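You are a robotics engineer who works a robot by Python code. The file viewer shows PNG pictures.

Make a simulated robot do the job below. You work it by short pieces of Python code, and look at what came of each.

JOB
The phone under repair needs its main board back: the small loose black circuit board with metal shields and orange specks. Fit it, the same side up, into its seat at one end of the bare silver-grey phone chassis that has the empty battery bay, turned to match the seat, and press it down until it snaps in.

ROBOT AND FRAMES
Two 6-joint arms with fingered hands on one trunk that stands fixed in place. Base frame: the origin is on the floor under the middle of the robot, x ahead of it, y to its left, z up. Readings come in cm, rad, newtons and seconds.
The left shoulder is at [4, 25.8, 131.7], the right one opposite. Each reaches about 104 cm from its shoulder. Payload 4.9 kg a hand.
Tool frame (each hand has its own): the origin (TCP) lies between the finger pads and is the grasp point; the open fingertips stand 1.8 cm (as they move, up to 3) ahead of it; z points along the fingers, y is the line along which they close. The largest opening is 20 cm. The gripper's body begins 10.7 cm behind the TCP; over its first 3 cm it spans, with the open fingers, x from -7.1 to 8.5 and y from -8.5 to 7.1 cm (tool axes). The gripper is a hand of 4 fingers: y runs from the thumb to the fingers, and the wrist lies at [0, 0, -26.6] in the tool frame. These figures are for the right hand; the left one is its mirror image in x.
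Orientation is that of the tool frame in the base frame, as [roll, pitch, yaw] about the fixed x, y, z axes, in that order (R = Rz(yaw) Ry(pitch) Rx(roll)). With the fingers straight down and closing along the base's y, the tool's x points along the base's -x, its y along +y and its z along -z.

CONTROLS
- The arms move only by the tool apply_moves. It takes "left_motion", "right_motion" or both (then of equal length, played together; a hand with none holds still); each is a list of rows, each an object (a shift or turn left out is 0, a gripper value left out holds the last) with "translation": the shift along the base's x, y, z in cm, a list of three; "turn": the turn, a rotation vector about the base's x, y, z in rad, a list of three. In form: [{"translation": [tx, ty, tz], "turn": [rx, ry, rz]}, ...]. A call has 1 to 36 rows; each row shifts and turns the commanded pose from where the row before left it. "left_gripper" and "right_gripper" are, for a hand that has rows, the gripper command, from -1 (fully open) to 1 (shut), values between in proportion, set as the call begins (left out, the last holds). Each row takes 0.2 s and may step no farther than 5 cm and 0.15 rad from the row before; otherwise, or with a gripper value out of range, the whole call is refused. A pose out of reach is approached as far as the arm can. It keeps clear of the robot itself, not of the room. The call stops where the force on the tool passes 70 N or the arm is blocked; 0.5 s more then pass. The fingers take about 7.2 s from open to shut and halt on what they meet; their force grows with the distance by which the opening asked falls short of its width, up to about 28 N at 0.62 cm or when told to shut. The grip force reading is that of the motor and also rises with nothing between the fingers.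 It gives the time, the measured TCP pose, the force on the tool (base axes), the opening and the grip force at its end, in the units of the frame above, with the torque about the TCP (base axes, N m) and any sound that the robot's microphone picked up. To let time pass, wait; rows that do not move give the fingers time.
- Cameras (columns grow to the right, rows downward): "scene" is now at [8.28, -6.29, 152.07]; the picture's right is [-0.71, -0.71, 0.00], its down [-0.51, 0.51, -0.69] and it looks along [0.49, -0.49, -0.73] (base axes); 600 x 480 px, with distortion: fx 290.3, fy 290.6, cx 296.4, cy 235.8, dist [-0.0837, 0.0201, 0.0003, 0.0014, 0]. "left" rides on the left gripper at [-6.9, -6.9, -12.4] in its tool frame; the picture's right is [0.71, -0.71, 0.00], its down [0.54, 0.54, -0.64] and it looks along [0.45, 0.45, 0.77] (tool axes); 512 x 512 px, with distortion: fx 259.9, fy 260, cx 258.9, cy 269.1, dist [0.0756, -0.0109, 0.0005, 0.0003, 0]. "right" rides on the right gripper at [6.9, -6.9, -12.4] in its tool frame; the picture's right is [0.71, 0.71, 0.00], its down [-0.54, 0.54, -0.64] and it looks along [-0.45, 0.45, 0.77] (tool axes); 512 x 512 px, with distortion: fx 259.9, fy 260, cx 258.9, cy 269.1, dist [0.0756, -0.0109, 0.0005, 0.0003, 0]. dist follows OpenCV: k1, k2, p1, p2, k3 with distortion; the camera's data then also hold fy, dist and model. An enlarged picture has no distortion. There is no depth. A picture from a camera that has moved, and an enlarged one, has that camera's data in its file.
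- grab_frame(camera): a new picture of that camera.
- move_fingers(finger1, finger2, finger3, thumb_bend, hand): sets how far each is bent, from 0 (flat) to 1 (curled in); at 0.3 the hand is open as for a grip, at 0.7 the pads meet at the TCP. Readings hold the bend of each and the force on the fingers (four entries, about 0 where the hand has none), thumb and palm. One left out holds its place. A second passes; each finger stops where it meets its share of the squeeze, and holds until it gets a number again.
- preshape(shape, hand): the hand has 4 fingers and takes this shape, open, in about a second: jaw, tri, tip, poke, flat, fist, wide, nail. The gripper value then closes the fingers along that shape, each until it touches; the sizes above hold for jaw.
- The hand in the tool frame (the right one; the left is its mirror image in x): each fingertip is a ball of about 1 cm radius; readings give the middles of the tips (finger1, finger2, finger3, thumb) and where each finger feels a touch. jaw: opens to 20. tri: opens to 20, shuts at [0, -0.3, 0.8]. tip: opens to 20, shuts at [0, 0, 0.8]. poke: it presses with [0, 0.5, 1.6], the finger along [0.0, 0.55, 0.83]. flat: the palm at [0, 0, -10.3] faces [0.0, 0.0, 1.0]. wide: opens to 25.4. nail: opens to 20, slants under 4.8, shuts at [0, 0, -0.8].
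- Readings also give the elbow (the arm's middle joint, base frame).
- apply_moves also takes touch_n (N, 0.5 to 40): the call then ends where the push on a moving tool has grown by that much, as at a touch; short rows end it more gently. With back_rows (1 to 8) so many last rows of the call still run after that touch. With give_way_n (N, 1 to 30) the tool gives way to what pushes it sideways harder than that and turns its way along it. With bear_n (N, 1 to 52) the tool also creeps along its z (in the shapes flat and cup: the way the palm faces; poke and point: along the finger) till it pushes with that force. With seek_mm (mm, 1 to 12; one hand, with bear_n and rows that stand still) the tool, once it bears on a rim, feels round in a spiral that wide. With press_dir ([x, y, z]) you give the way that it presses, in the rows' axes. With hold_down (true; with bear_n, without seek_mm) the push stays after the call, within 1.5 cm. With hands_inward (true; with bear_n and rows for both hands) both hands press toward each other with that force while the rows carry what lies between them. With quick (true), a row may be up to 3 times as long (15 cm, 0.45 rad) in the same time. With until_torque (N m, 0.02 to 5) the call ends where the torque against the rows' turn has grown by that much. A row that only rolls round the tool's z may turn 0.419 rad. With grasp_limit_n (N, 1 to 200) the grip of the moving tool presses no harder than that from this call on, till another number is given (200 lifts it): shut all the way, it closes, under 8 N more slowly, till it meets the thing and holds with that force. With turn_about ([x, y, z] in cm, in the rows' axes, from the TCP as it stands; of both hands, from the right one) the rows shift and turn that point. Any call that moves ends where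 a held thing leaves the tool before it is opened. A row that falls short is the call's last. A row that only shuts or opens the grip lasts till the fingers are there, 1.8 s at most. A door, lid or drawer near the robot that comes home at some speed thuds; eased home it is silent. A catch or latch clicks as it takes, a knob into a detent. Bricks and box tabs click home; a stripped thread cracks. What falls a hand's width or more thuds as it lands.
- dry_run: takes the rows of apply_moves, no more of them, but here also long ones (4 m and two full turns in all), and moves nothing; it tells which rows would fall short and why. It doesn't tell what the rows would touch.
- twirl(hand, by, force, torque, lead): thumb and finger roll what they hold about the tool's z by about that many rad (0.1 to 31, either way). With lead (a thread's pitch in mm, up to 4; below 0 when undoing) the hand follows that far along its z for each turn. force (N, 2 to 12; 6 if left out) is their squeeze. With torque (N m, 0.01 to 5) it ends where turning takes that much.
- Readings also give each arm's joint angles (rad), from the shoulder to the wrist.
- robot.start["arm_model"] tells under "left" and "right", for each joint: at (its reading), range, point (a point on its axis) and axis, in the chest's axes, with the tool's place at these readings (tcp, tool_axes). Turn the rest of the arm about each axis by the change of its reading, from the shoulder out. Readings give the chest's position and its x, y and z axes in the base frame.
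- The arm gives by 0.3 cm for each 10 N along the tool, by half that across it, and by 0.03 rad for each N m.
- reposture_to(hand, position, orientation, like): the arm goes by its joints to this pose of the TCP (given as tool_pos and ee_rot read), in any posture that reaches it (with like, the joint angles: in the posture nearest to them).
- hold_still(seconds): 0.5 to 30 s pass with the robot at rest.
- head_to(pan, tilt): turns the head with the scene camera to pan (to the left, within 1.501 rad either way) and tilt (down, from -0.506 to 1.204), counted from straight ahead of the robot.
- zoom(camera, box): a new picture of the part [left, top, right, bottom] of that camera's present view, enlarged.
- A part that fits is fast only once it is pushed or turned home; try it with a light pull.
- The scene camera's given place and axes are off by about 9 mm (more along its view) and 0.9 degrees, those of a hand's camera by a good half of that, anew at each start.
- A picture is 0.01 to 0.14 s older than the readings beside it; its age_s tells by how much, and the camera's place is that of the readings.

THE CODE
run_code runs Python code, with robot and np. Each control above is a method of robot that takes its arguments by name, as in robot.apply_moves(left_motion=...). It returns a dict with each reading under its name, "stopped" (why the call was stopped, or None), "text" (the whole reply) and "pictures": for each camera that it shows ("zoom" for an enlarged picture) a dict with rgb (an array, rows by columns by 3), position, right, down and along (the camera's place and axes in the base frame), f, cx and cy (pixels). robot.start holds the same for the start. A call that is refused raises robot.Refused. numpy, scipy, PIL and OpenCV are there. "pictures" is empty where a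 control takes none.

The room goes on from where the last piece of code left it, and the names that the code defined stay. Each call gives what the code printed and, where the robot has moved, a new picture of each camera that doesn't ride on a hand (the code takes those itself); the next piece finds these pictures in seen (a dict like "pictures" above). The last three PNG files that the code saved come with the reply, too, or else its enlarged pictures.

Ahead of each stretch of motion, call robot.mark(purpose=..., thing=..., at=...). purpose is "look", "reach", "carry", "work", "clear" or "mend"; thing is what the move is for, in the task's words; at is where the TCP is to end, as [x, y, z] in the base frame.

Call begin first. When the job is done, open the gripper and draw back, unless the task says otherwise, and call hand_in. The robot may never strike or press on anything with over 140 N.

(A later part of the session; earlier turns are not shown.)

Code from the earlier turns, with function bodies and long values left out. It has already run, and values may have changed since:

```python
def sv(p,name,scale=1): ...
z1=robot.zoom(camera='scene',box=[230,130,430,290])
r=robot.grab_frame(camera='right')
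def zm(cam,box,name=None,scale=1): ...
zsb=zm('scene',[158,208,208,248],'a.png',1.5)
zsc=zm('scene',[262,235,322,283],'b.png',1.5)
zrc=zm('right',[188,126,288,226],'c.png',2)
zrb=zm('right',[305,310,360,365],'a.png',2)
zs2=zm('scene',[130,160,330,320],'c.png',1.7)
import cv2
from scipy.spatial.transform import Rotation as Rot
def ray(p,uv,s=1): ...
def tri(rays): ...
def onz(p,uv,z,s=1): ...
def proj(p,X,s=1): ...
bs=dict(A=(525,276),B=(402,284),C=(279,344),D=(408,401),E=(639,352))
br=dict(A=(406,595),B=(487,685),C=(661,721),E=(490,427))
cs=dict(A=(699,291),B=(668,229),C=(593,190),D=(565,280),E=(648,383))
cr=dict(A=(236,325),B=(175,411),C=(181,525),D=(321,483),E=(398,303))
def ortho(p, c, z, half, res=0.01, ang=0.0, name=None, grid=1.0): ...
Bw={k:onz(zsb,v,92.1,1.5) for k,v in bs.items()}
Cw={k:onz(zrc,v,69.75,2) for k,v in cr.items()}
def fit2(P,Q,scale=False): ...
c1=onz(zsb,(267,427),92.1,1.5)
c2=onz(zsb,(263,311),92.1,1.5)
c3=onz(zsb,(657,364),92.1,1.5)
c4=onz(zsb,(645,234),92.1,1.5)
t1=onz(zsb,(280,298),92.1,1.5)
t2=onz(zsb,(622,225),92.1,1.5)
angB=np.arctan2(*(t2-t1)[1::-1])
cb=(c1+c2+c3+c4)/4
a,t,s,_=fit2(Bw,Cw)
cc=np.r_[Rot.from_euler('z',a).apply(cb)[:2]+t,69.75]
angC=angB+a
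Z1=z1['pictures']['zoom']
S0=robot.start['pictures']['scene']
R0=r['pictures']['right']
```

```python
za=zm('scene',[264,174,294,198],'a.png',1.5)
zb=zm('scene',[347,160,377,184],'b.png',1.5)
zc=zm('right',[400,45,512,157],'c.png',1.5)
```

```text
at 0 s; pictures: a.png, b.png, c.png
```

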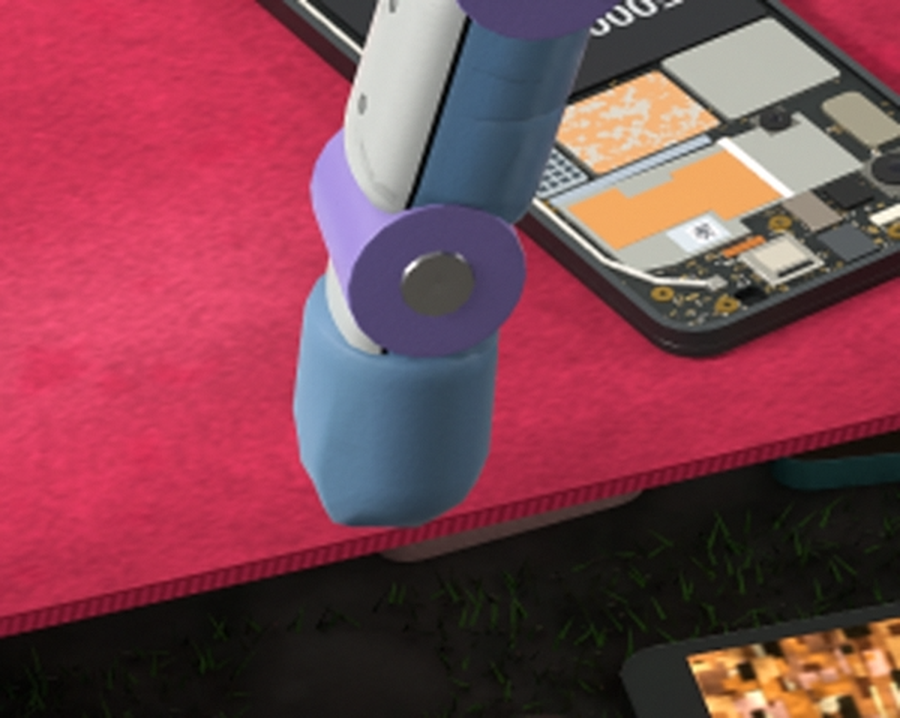

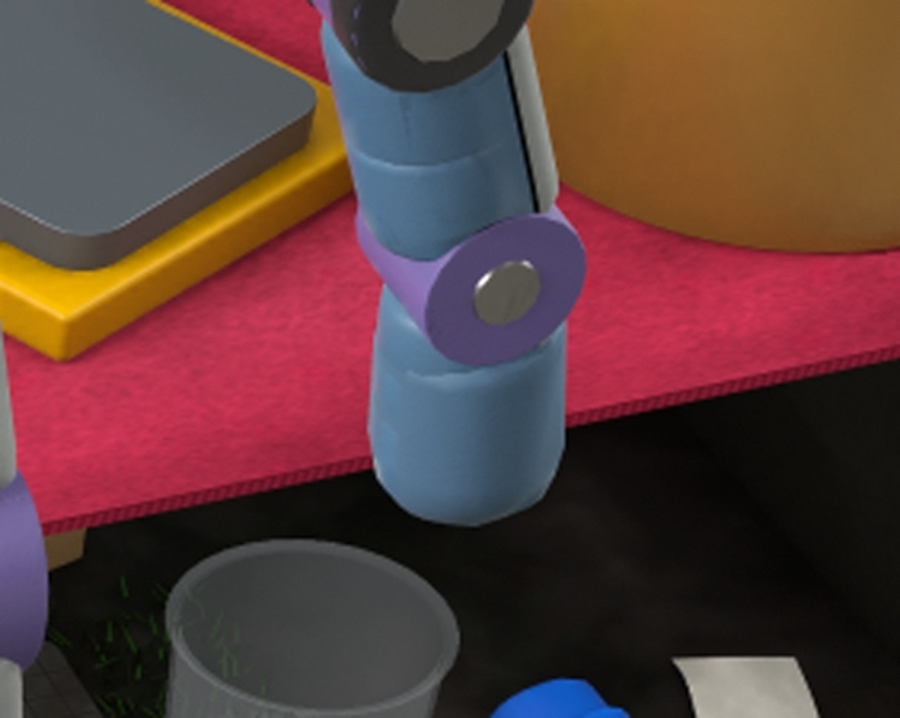

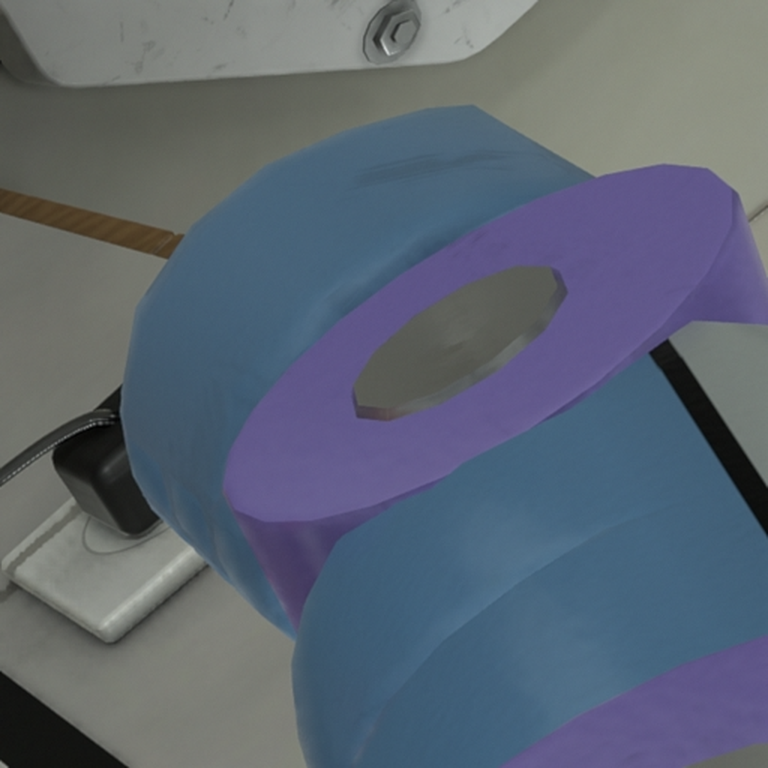

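```python
zst=zm('scene',[100,195,210,283],'a.png',1.5)
state={'r':robot.start}
def pose(r=None):
    r=r or state['r']
    return np.array(r['right_tool_pos'],float),Rot.from_euler('xyz',r['right_ee_rot'])
def Rdown(yaw): return Rot.from_euler('xyz',[np.pi,0,yaw])
def ease(n):
    t=np.linspace(0,1,n+1); return t*t*(3-2*t)
def rows_to(P,R,n,frm=None):
    p0,R0_=frm or pose()
    rv=(R*R0_.inv()).as_rotvec() if R is not None else np.zeros(3); d=np.array(P)-p0
    return [dict(translation=(d*k).tolist(),turn=(rv*k).tolist()) for k in np.diff(ease(n))]
def show(r):
    state['r']=r
    print('t',r['time_s'],'stopped',r['stopped'])
    print('\n'.join(l for l in r['text'].split('\n') if not l.startswith(('left','chest','head','time_s'))))
e1=np.array([np.cos(angB),np.sin(angB),0]);e2=np.array([-np.sin(angB),np.cos(angB),0])
H=np.array([75.8,-25.6,100])+1.3*e1
rows=rows_to(H,Rdown(angB),26)
print(robot.dry_run(right_motion=rows)['text'])
rr=rows_to(H,Rdown(angB),1)+[dict(translation=[0,0,-9]),dict(translation=[0,0,8]),dict(translation=[-27,-24,-3],turn=[0,0,a]),dict(translation=[0,-2,-17]),dict(translation=[6,-4,-5]),dict(translation=[0,0,-4])]
print(robot.dry_run(right_motion=rr)['text'])
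```

```text
right hand would fall short: row 10, 11, 12, 13, 14, 15, 16, 17, 18, 19, 20, 21, 22, 23, 24, 26 (row 10: joint 2 at its end (1 is at the shoulder); short by 0.5 cm and 0.017 rad; another posture of the arm reaches the last pose)
right fingertips at the last pose, as now bent (base frame): [[70.4, -36.5, 99.2], [65.4, -21.9, 99.2], [80.1, -17.0, 99.1], [85.1, -31.7, 99.2]]
right hand would fall short: row 1, 2, 3, 4, 6, 7 (row 1: joint 2 at its end (1 is at the shoulder); short by 28.0 cm and 1.1 rad; another posture of the arm reaches the last pose)
right fingertips at the last pose, as now bent (base frame): [[43.6, -54.5, 69.2], [56.5, -46.1, 69.1], [64.9, -59.0, 69.1], [52.0, -67.5, 69.2]]
at 0 s; pictures: scene, a.png
```

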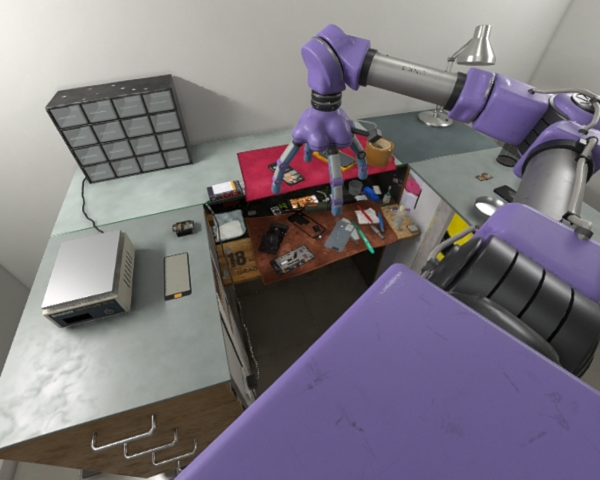

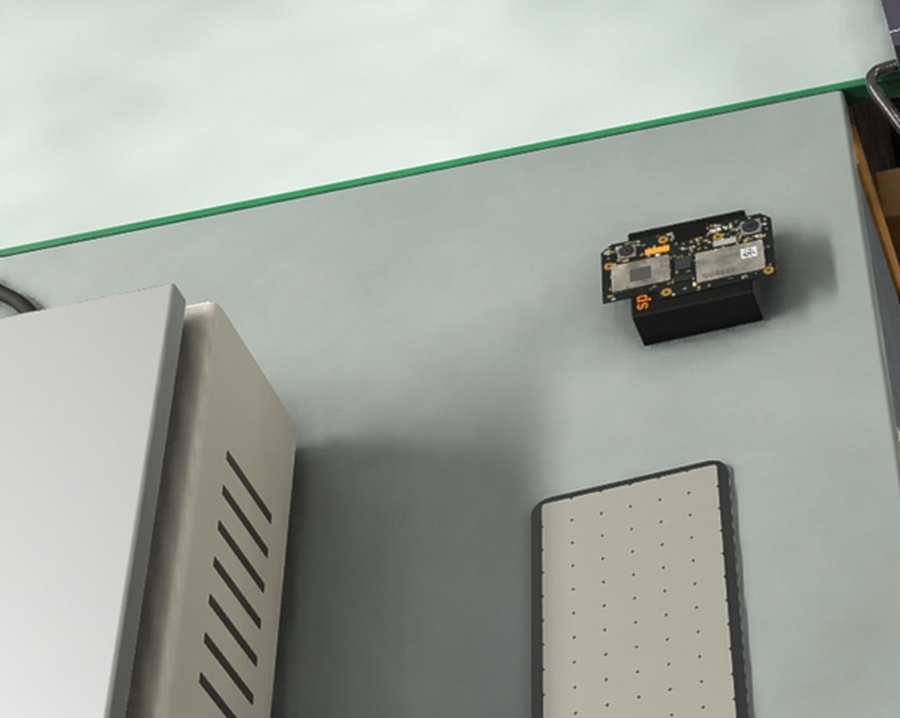

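```python
from scipy.optimize import least_squares
AM=robot.start['arm_model']['right']; CH=np.array(robot.start['chest position'])
at=np.array(AM['at']);rng=np.array(AM['range']);pts=np.array(AM['point']);axs=np.array(AM['axis'])
TA=np.array(AM['tool_axes']).T
idx=[0,1,3,4,5,6]
def fk(q,full=False):
    R=np.eye(3);t=np.zeros(3);P=[]
    for i in range(7):
        P.append(R@pts[i]+t+CH)
        if i==2: continue
        Ri=Rot.from_rotvec(axs[i]/np.linalg.norm(axs[i])*(q[i]-at[i])).as_matrix()
        t=t+R@(pts[i]-Ri@pts[i]);R=R@Ri
    out=(R@np.array(AM['tcp'])+t+CH,Rot.from_matrix(R@TA))
    return out+(np.array(P),) if full else out
def ik(P,R,q0):
    def f(x):
        q=np.zeros(7);q[idx]=x;p,Rr=fk(q)
        return np.r_[p-P,30*(Rr*R.inv()).as_rotvec()]
    s=least_squares(f,np.array(q0)[idx],method='lm');q=np.zeros(7);q[idx]=s.x
    return q,np.linalg.norm(s.fun)
def allik(P,R,n=40):
    S=[];g=np.random.default_rng(0)
    for _ in range(n):
        q,e=ik(P,R,g.uniform(-3,3,7));q=(q+np.pi)%(2*np.pi)-np.pi
        if e<1e-3 and q[3]>0 and not any(np.abs(q-s).max()<0.01 for s in S): S.append(q)
    return S
ok=lambda q: bool(np.all(q>=rng[:,0]-1e-9) and np.all(q<=rng[:,1]+1e-9))
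for nm,P,R in (('hover',H,Rdown(angB)),('pick',H-[0,0,8],Rdown(angB)),('seat',np.array([54,-57,71.]),Rdown(angC))):
    for q in allik(P,R,25): print(nm,q,ok(q),fk(q,True)[2][3])
for tilt in (0,0.1,0.15,0.2,0.25,0.3):
    out=[]
    for d in (e1,-e2,(e1-e2)/2**.5):
        R=Rot.from_rotvec(np.cross([0,0,1],d)*tilt)*Rdown(angB)
        out.append(ik(H-[0,0,8],R,at)[0][1])
    print(tilt,np.array(out))
```

```text
hover [-1.145  3.127  0.     0.96  -2.813 -1.218 -2.355] False [ 39.334 -26.406 144.019]
hover [ 1.004  0.014  0.     0.96   2.104  2.577 -0.593] True [ 37.233 -26.396 114.344]
hover [-1.145  3.127  0.     0.96  -0.342  1.217  0.116] False [ 39.332 -26.406 144.026]
hover [ 1.004  0.014  0.     0.96   1.054 -2.577 -1.644] True [ 37.235 -26.396 114.347]
pick [-1.292  3.128  0.     0.89  -0.31   1.124  0.145] False [ 40.77  -26.388 138.716]
pick [ 0.93   0.014  0.     0.89   2.313  2.295 -0.385] True [ 35.868 -26.379 111.938]
pick [-1.293  3.128  0.     0.889 -2.841 -1.125 -2.386] False [ 40.771 -26.389 138.708]
pick [ 0.93   0.014  0.     0.889  0.846 -2.295 -1.852] True [ 35.872 -26.379 111.943]
seat [-1.479  2.553  0.     1.163 -3.107 -0.564 -1.71 ] False [ 35.203 -46.585 131.2  ]
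seat [ 0.284  0.588  0.     1.163  1.138 -1.827 -1.011] True [ 15.823 -46.577 102.719]
seat [0.283 0.588 0.    1.163 3.13  1.827 0.98 ] False [ 15.817 -46.577 102.717]
seat [-1.479  2.553  0.     1.163 -0.253  0.564  1.144] False [ 35.202 -46.586 131.204]
0 [34.544 34.544 34.544]
0.1 [ 3.089 34.562  3.112]
0.15 [ 3.069 34.572  3.104]
0.2 [ 3.049 34.583  3.095]
0.25 [ 3.028 34.595  3.085]
0.3 [ 3.007 34.607  3.075]
at 0 s; pictures: none, as the robot has not moved
```

```python
qH=np.array([1.004,0.014,0,0.96,1.054,-2.577,-1.644])
tipsN=np.array([[15.6,0,0],[-15.6,0,0],[0,12,1.8],[0,-12,1.8],[8,-8,-12]])
for P,yaw,q0 in ((H+[0,0,3],angB,qH),(H+[0,0,3],angB+np.pi,qH+[0,0,0,0,0,0,np.pi]),(np.array([62,-38,104.]),angB,qH),(np.array([62,-38,104.]),angB+np.pi,qH+[0,0,0,0,0,0,np.pi])):
    q,e=ik(P,Rdown(yaw),q0);print(P,yaw,q,e,ok(q))
    for s in np.linspace(0,1,9):
        p,R=fk(at+(q-at)*s);T=p+R.apply(tipsN);print('  ',p,R.apply([0,0,1]),T[np.argmin(T[:,2])])
```

```text
[ 75.222 -26.764 103.   ] -2.0316962513178822 [ 1.041  0.014  0.     0.97   1.153 -2.695 -1.545] 5.052262932864252e-14 True
   [ 44.6  -50.82 112.24] [-0.001  0.    -1.   ] [ 38.642 -61.236 110.44 ]
   [ 58.304 -43.651 117.486] [ 0.455  0.439 -0.775] [ 44.628 -42.598 110.056]
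   [ 69.352 -42.54  131.562] [ 0.783  0.599 -0.167] [ 64.566 -40.372 116.873]
   [ 75.362 -52.788 143.502] [0.883 0.257 0.392] [ 80.347 -48.401 129.386]
   [ 78.632 -67.104 141.599] [ 0.839 -0.328  0.434] [ 71.184 -68.9   126.994]
   [ 81.737 -71.741 126.498] [ 0.757 -0.652 -0.044] [ 84.363 -67.694 111.663]
   [ 83.113 -61.002 110.054] [ 0.602 -0.502 -0.621] [ 74.964 -55.68   97.862]
   [ 80.167 -42.45  102.24 ] [ 0.308 -0.155 -0.938] [ 65.406 -44.815  97.781]
   [ 75.222 -26.764 103.   ] [ 0.  0. -1.] [ 64.474 -21.427 101.2  ]
[ 75.222 -26.764 103.   ] 1.1098964022719109 [ 1.041  0.014  0.     0.97   1.153 -2.696  1.597] 4.392473176522561e-14 True
   [ 44.6  -50.82 112.24] [-0.001  0.    -1.   ] [ 38.642 -61.236 110.44 ]
   [ 58.305 -43.647 117.487] [ 0.455  0.439 -0.775] [ 56.836 -52.478 109.296]
   [ 69.352 -42.534 131.566] [ 0.783  0.599 -0.167] [ 72.744 -46.97  120.793]
   [ 75.359 -52.785 143.507] [0.883 0.257 0.392] [ 66.614 -48.925 130.067]
   [ 78.627 -67.102 141.6  ] [ 0.839 -0.329  0.434] [ 86.283 -65.231 132.374]
   [ 81.73  -71.737 126.496] [ 0.757 -0.652 -0.044] [ 73.637 -80.453 116.403]
   [ 83.105 -60.996 110.053] [ 0.602 -0.501 -0.621] [ 84.881 -52.256 101.826]
   [ 80.161 -42.448 102.241] [ 0.308 -0.155 -0.939] [ 75.286 -32.601  97.092]
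   [ 75.222 -26.764 103.   ] [ 0. -0. -1.] [ 64.474 -21.427 101.2  ]
[ 62. -38. 104.] -2.0316962513178822 [ 0.613  0.4    0.     1.626  2.047 -3.142 -1.049] 5.572743589011988 False
   [ 44.6  -50.82 112.24] [-0.001  0.    -1.   ] [ 38.642 -61.236 110.44 ]
   [ 55.87  -39.09  116.854] [ 0.394  0.498 -0.772] [ 58.669 -48.578 109.827]
   [ 65.014 -34.495 131.684] [ 0.695  0.704 -0.149] [ 58.486 -30.957 117.964]
   [ 70.897 -44.14  143.798] [0.859 0.345 0.379] [ 65.719 -50.173 129.349]
   [ 74.36  -58.796 140.358] [ 0.918 -0.233  0.321] [ 66.576 -57.943 125.843]
   [ 74.835 -63.565 124.196] [ 0.853 -0.472 -0.222] [ 76.481 -54.619 111.522]
   [ 70.791 -55.907 108.973] [ 0.609 -0.278 -0.743] [ 61.856 -48.208  98.763]
   [ 64.643 -45.776 102.32 ] [ 0.282 -0.025 -0.959] [ 49.822 -48.044  98.015]
   [ 63.29  -39.376 101.244] [ 0.138  0.055 -0.989] [ 52.872 -33.907  98.278]
[ 62. -38. 104.] 1.1098964022719109 [ 0.612  0.401  0.     1.627  2.047 -3.142  2.093] 5.5742271039128966 False
   [ 44.6  -50.82 112.24] [-0.001  0.    -1.   ] [ 38.642 -61.236 110.44 ]
   [ 55.869 -39.087 116.854] [ 0.393  0.499 -0.772] [ 54.363 -47.553 108.293]
   [ 65.011 -34.49  131.684] [ 0.694  0.704 -0.149] [ 67.676 -37.009 120.117]
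   [ 70.893 -44.134 143.798] [0.859 0.346 0.378] [ 60.047 -39.35  132.332]
   [ 74.356 -58.79  140.358] [ 0.918 -0.233  0.321] [ 74.484 -71.24  130.959]
   [ 74.829 -63.56  124.197] [ 0.853 -0.472 -0.222] [ 68.097 -69.788 111.578]
   [ 70.784 -55.906 108.975] [ 0.609 -0.278 -0.743] [ 58.419 -59.554 100.192]
   [ 64.639 -45.778 102.322] [ 0.282 -0.025 -0.959] [ 59.313 -35.525  98.614]
   [ 63.287 -39.377 101.244] [ 0.138  0.055 -0.989] [ 52.869 -33.908  98.278]
at 0 s; pictures: none, as the robot has not moved
```

```python
yawP=angB+np.pi
H1=H+[0,0,3]
q1,e=ik(H1,Rdown(yawP),qH+[0,0,0,0,0,0,np.pi])
robot.mark(purpose='reach',thing='main board',at=H1.tolist())
try:
    r=robot.reposture_to(hand='right',position=H1.tolist(),orientation=[np.pi,0,yawP],like=q1.tolist()); show(r)
    R1=robot.grab_frame(camera='right')['pictures']['right']; sv(R1,'a.png',2)
except robot.Refused as ex: print('refused',ex)
```

```text
t 11.5 stopped None
right_tool_pos: [75.23, -26.74, 102.91]
right_ee_rot: [3.141, 0.003, 1.106]
right_force: [-0.3, 0.1, -0.3]
right_wrist_torque: [0.01, 0.0, -0.01]
right_opening: 19.98
right_finger_force: 0.0
right_shape: jaw
right_bend: [0.3, 0.3, 0.3, 0.3]
right_finger forces: [0.1, 0.0, 0.1, 0.0, 0.0, 0.0]
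right_fingertips: [[10.86, 0.03, 0.8], [0.05, 10.97, 0.81], [-10.9, 0.0, 0.8], [0.01, -10.96, 0.79]]
right_joint angles: [1.04, 0.014, 0.0, 0.97, 1.148, -2.695, 1.597]
right_elbow: [37.69, -26.27, 115.53]
at 12 s; pictures: scene, a.png
```

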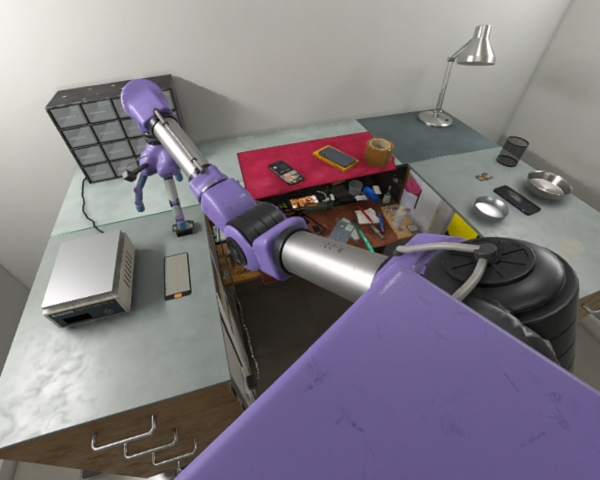

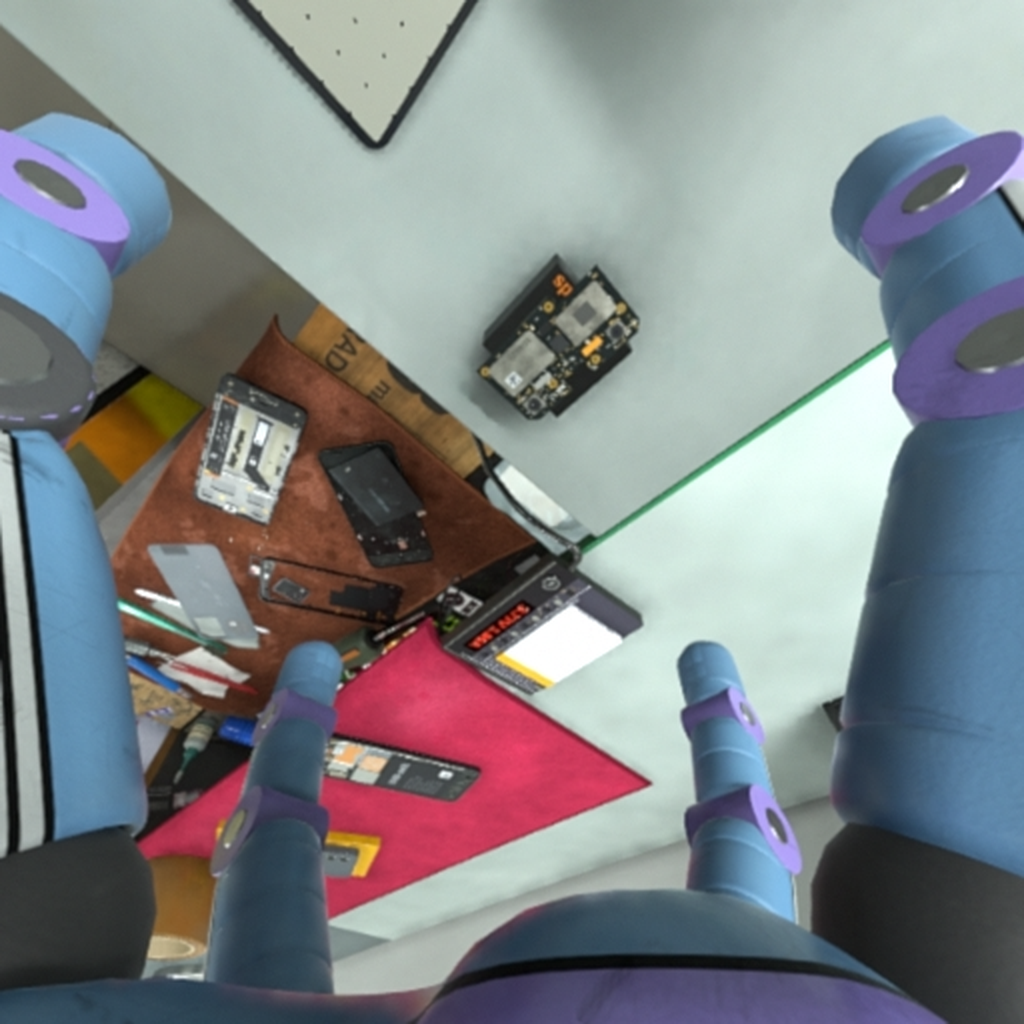

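```python
r1=r
z1b=zm('right',[232,120,328,216],'a.png',2)
z1c=zm('right',[88,215,148,275],'b.png',2)
zs3=zm('scene',[110,130,230,250],'c.png',2)
```

```text
at 12 s; pictures: a.png, b.png, c.png
```

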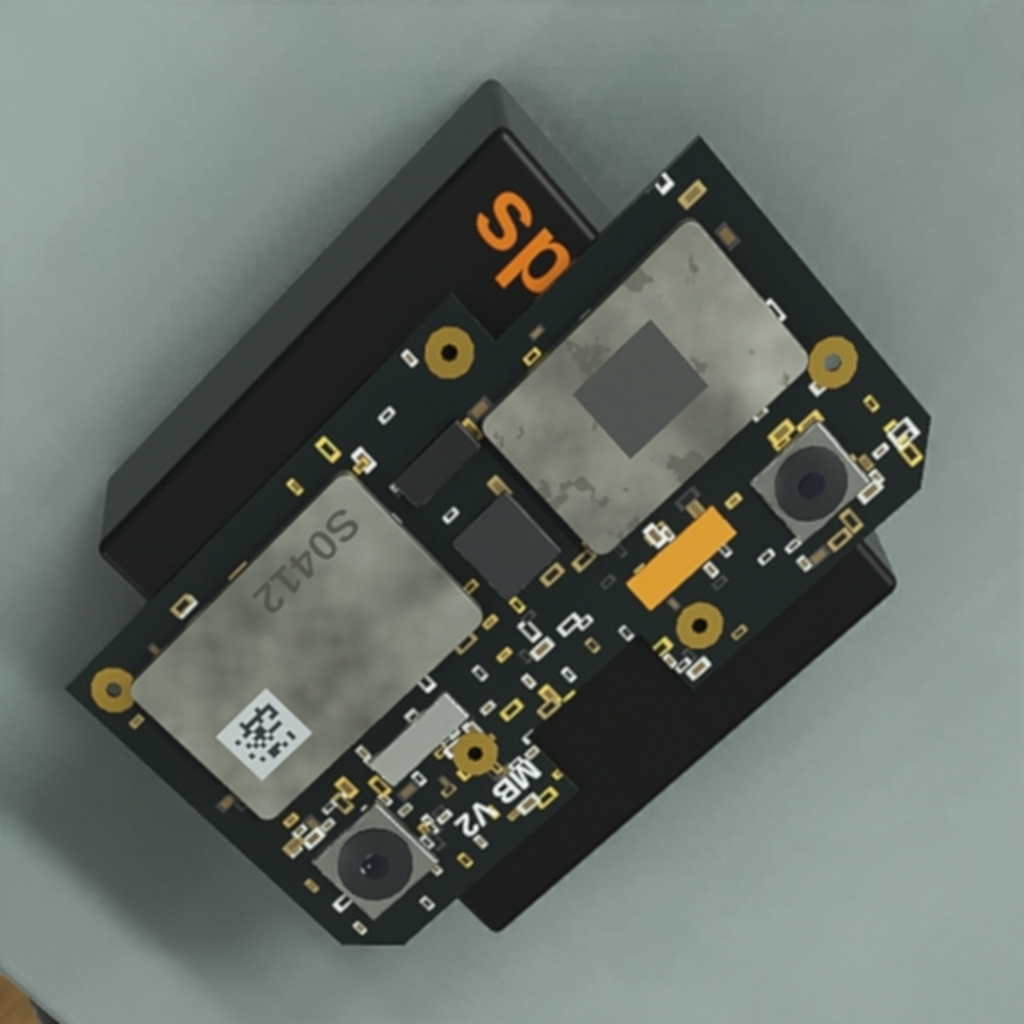

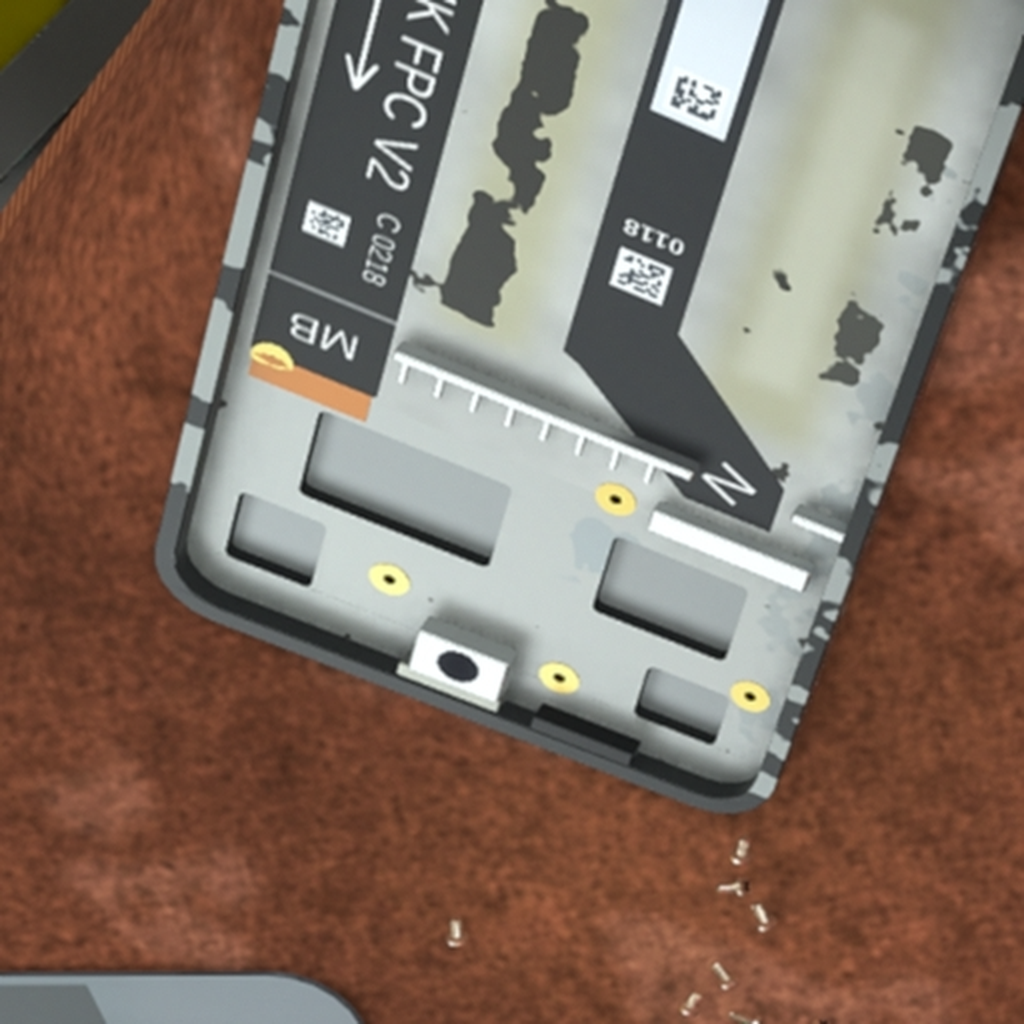

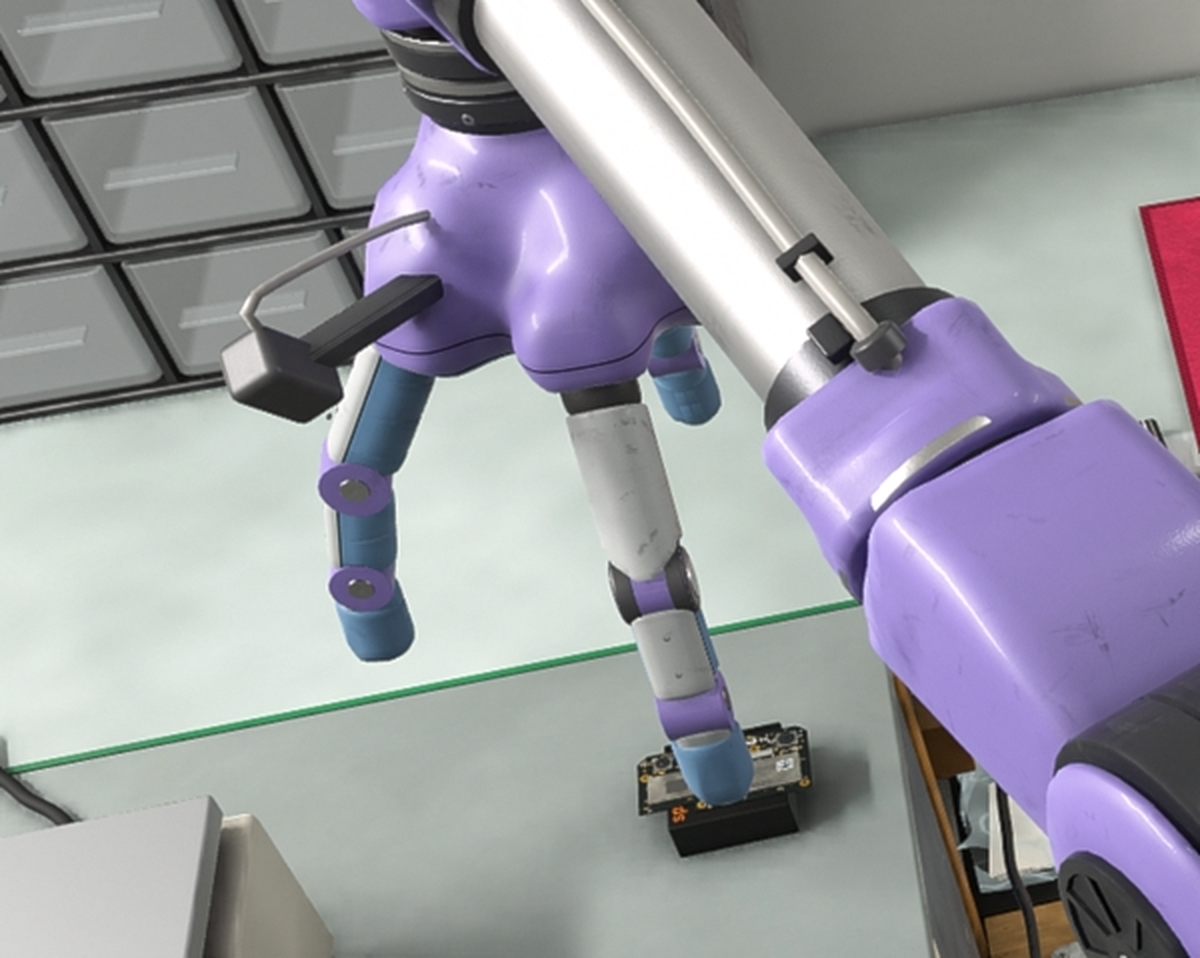

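```python
b1=dict(A=(475,753),B=(699,625),C=(832.5,362),D=(449.5,352),E=(114,689.5))
c1_=dict(A=(389,579),B=(559,677.5),C=(750,696),D=(615.5,499),E=(271.5,359))
# obs: (pic, cam, view id, object, dict, scale)
OBS=[(zsb,'s','s','b',bs,1.5),(zrb,'h',0,'b',br,2),(z1b,'h',1,'b',b1,2),(zsc,'s','s','c',{k:cs[k] for k in 'ABCD'},1.5),(zrc,'h',0,'c',{k:cr[k] for k in 'ABCD'},2),(z1c,'h',1,'c',c1_,2)]
TIES=[[(Z1,'s','s',(51,217),1),(R0,'h',0,(456,618),2),(R1,'h',1,(430,616),2)],
      [(zs3,'s','s',(1139,207),2),(R1,'h',1,(652,783),2)]]
KS='ABCDE'
L0={k:np.array([(Bw[k]-cb)@e1,(Bw[k]-cb)@e2]) for k in KS}
def corr(p,c,v=None):
    M=np.array([p['right'],p['down'],p['along']]).T
    U,_,Vt=np.linalg.svd(M);M=U@Vt
    pos=p['position']+M@c[:3]; M=M@Rot.from_rotvec(c[3:]).as_matrix()
    if v is not None: pos=pos+v[:3]; M=Rot.from_rotvec(v[3:]).as_matrix()@M
    q=dict(p);q.update(position=pos,right=M[:,0],down=M[:,1],along=M[:,2]);return q
def w(o,l):
    c,s=np.cos(o[3]),np.sin(o[3]);return np.array([o[0]+c*l[0]-s*l[1],o[1]+s*l[0]+c*l[1],o[2]+(l[2] if len(l)>2 else 0)])
def bundle():
    vs=sorted({o[2] for o in OBS if o[1]=='h'})
    def un(x):
        d=dict(h=x[:6],s=x[6:12],b=x[12:16],c=x[16:20],L={k:x[20+2*i:22+2*i] for i,k in enumerate(KS)})
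        d['v']={v:x[30+6*i:36+6*i] for i,v in enumerate(vs)};d['v']['s']=None
        d['T']=x[30+6*len(vs):].reshape(-1,3);return d
    def f(x):
        d=un(x);res=[]
        for p,cam,v,ob,uv,s in OBS:
            q=corr(p,d[cam],d['v'][v])
            for k in uv: res+=list((proj(q,w(d[ob],d['L'][k]),s)-uv[k])/1.0)
        for T,tt in zip(d['T'],TIES):
            for p,cam,v,uv,s in tt: res+=list((proj(corr(p,d[cam],d['v'][v]),T,s)-uv)/1.5)
        res+=list(d['h']/[.3,.3,.4,.006,.006,.006])+list(d['s']/[.5,.5,.8,.01,.01,.01])
        for v in vs: res+=list(d['v'][v]/[.04,.04,.04,.0012,.0012,.0012])
        dl=np.array([d['L'][k]-L0[k] for k in KS]);l0=np.array([L0[k] for k in KS])
        res+=list(dl.mean(0)*1000)+[100*np.sum(l0[:,0]*dl[:,1]-l0[:,1]*dl[:,0])]
        return np.array(res)
    T0=[tri([ray(p,uv,s) for p,_,_,uv,s in tt])[0] for tt in TIES]
    x0=np.r_[np.zeros(12),cb,angB,cc,angC,np.concatenate([L0[k] for k in KS]),np.zeros(6*len(vs)),np.ravel(T0)]
    s=least_squares(f,x0,method='lm');d=un(s.x);sd=un(np.sqrt(np.diag(np.linalg.inv(s.jac.T@s.jac))))
    print('cost',2*s.cost,len(s.fun)-len(x0))
    for k in 'hsbc': print(k,d[k],sd[k])
    print(d['L']);print(d['v']);print(d['T']);return d
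np.set_printoptions(precision=4)
D=bundle()
q=corr(z1b,D['h'],D['v'][1]);ortho(q,D['b'][:2],D['b'][2],4,res=0.008,ang=D['b'][3],name='a.png')
q=corr(z1c,D['h'],D['v'][1]);ortho(q,D['c'][:2],D['c'][2],4,res=0.008,ang=D['c'][3],name='b.png')
q=corr(zrc,D['h'],D['v'][0]);ortho(q,D['c'][:2],D['c'][2],4,res=0.008,ang=D['c'][3],name='c.png');
```

```text
cost 18.92213492818835 43
h [ 0.1528 -0.0447  0.5161 -0.0021  0.0019  0.0012] [0.1638 0.2384 0.2891 0.002  0.0029 0.0036]
s [ 0.079  -0.4536 -1.3526  0.0009 -0.0054 -0.0012] [0.353  0.3451 0.5042 0.0031 0.0031 0.0036]
b [ 76.6203 -25.1154  92.0099  -2.0298] [0.1328 0.1705 0.336  0.0043]
c [ 55.123  -56.6141  70.8791  -3.3462] [0.1152 0.0961 0.4173 0.0047]
{'A': array([1.1865, 1.1045]), 'B': array([-0.8986,  1.6116]), 'C': array([-2.9981,  0.7359]), 'D': array([-0.9253, -1.4684]), 'E': array([ 2.9587, -1.4952])}
{0: array([-0.0005,  0.0025, -0.0141,  0.    ,  0.0001,  0.0003]), 1: array([ 0.001 , -0.0023,  0.0097, -0.0001, -0.0001, -0.0003]), 's': None}
[[ 75.5713 -48.1912  88.8119]
 [101.8638 -63.6899  90.4418]]
at 12 s; pictures: a.png, b.png, c.png
```

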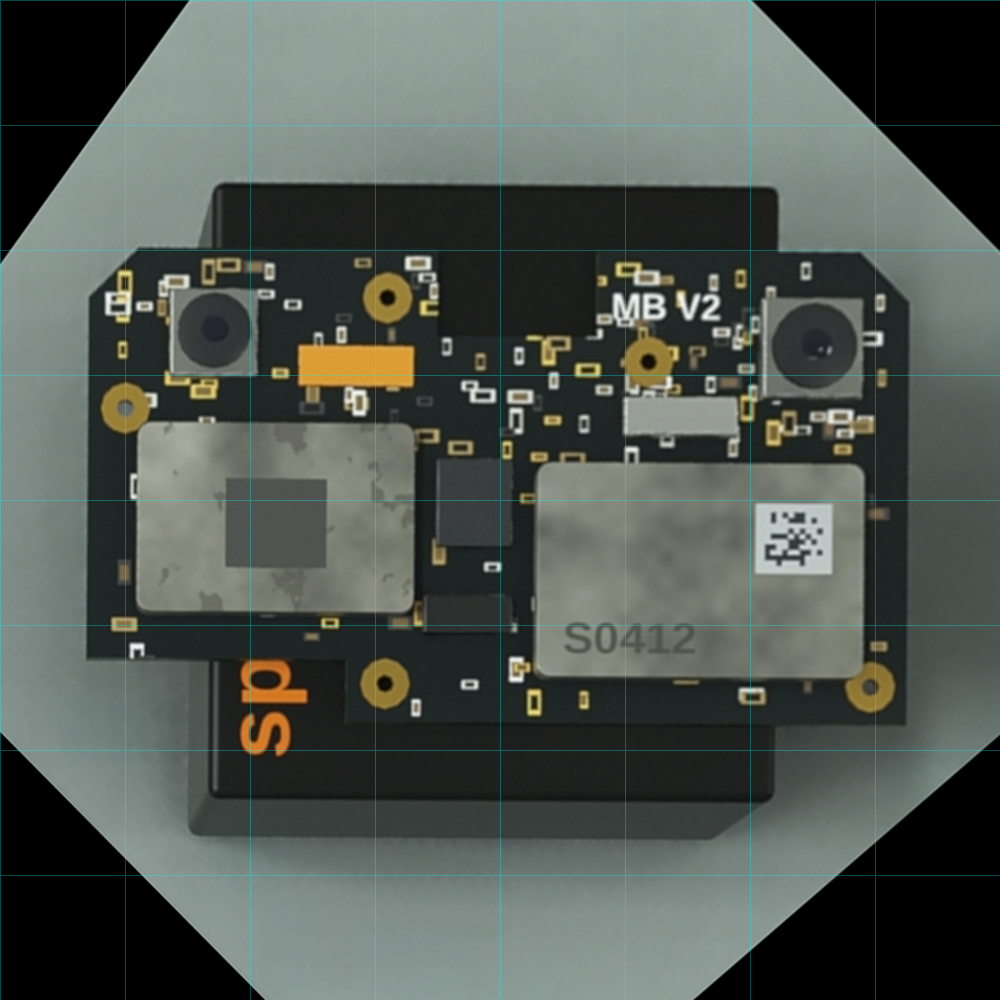

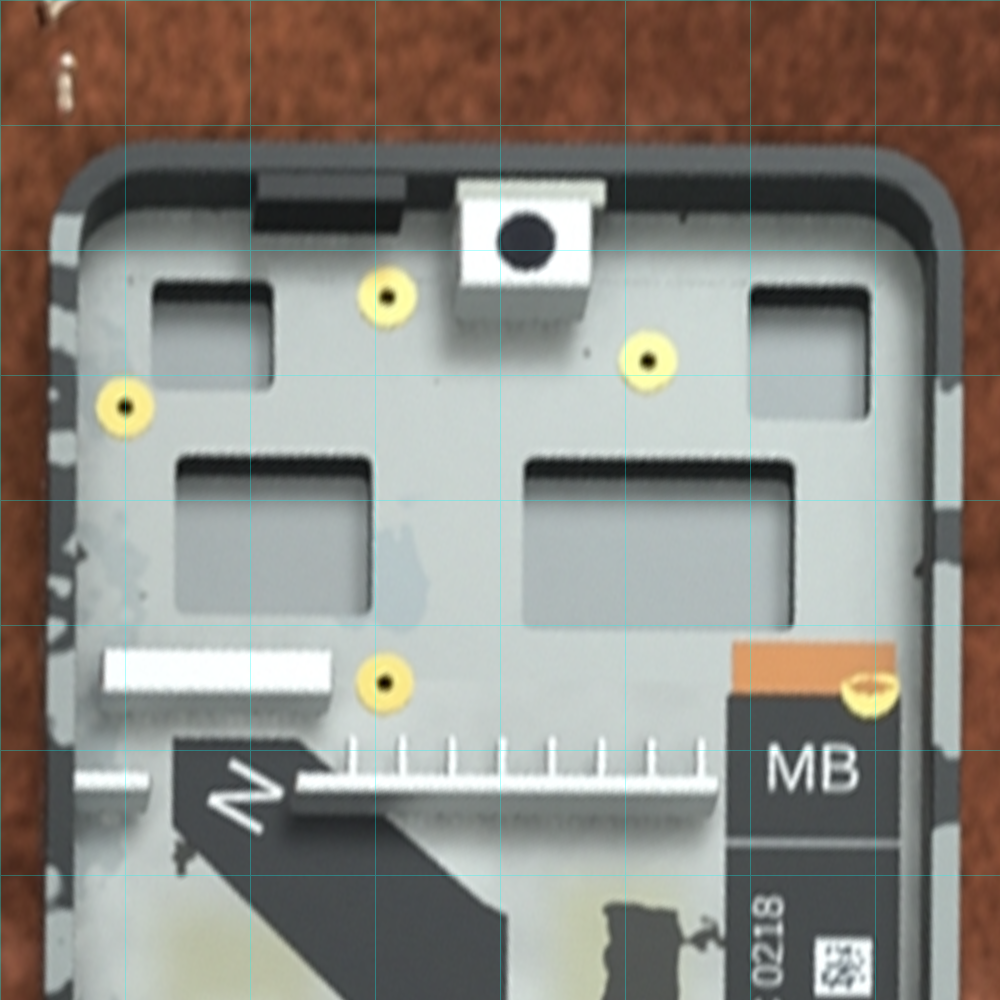

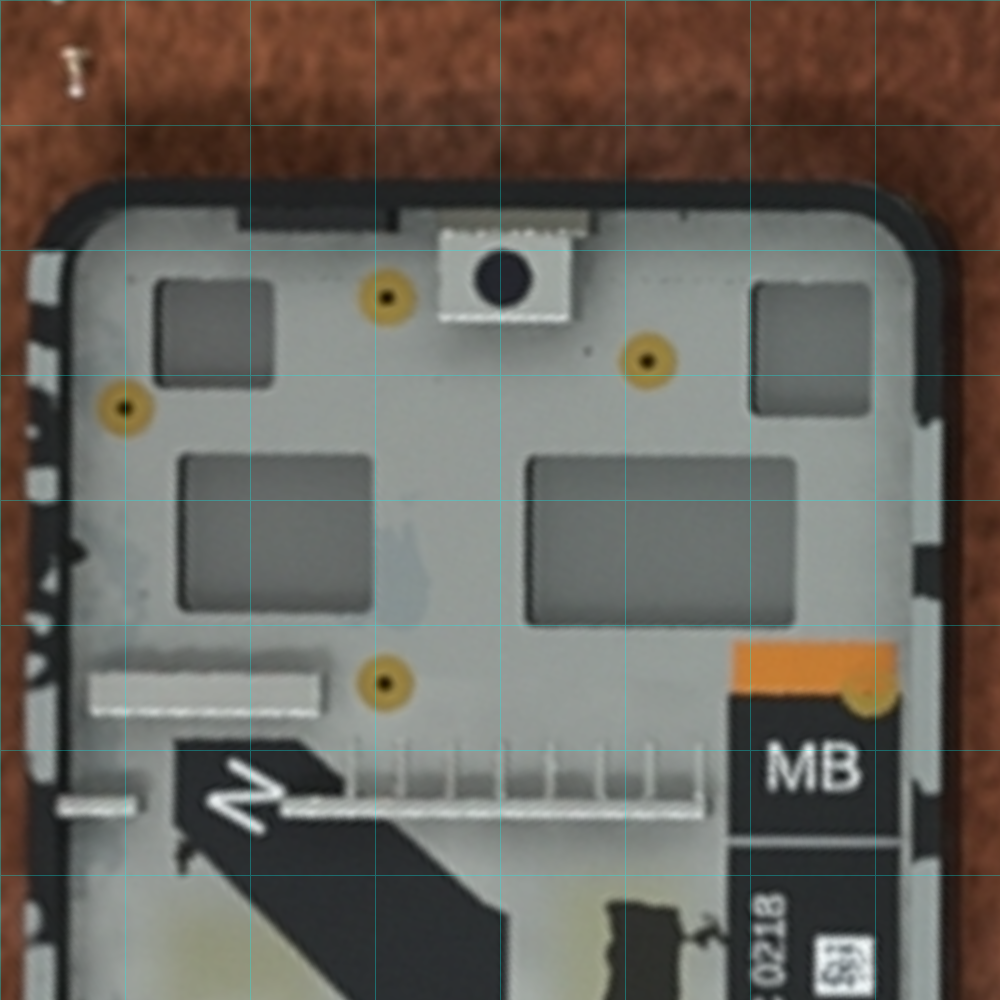

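```python
GL=np.array([1.45,0.095])   # grip point in board frame
G=w(D['b'],GL); yawP=D['b'][3]+np.pi-0.005
T=np.r_[G[:2],95.3]
robot.mark(purpose='reach',thing='main board',at=T.tolist())
r=robot.preshape(shape='nail',hand='right'); show(r)
r=robot.apply_moves(right_motion=rows_to(T,Rdown(yawP),29),right_gripper=0.54); show(r)
r2=r
R2=robot.grab_frame(camera='right')['pictures']['right']; sv(R2,'a.png',2)
z2b=zm('right',[180,140,360,320],'b.png',2)
zs4=zm('scene',[150,190,215,242],'c.png',1.7)
```

```text
t 12.4 stopped None
right_tool_pos: [75.24, -26.76, 102.91]
right_ee_rot: [3.141, 0.003, 1.106]
right_force: [-1.1, -0.2, 0.9]
right_wrist_torque: [-0.02, 0.04, 0.04]
right_opening: 19.99
right_finger_force: 0.1
right_shape: nail
right_bend: [0.0, 0.3, 0.0, 0.3]
right_finger forces: [0.0, 0.0, 0.0, 0.0, 0.0, 0.0]
right_fingertips: [[14.41, 0.06, -1.1], [0.05, 10.97, 0.81], [-14.46, -0.07, -1.1], [0.01, -10.96, 0.79]]
right_joint angles: [1.04, 0.014, 0.0, 0.969, 1.148, -2.695, 1.599]
right_elbow: [37.69, -26.27, 115.53]
t 21.0 stopped None
right_tool_pos: [76.0, -26.5, 95.25]
right_ee_rot: [3.14, -0.004, 1.106]
right_force: [0.1, 0.6, 1.0]
right_wrist_torque: [0.05, -0.02, 0.01]
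right_opening: 4.69
right_finger_force: 0.1
right_shape: nail
right_bend: [0.0, 0.66, 0.0, 0.55]
right_finger forces: [0.0, 0.0, 0.0, 0.0, 0.1, 0.0]
right_fingertips: [[14.61, -0.01, -1.32], [-0.02, 3.13, -0.82], [-14.62, -0.01, -1.25], [0.0, -3.38, -0.85]]
right_joint angles: [0.984, 0.012, 0.0, 0.873, 0.89, -2.358, 1.337]
right_elbow: [36.74, -26.29, 113.7]
right joints allow a turn about the tool's z of: [1.571, -4.189]
at 21 s; pictures: scene, a.png, b.png, c.png
```

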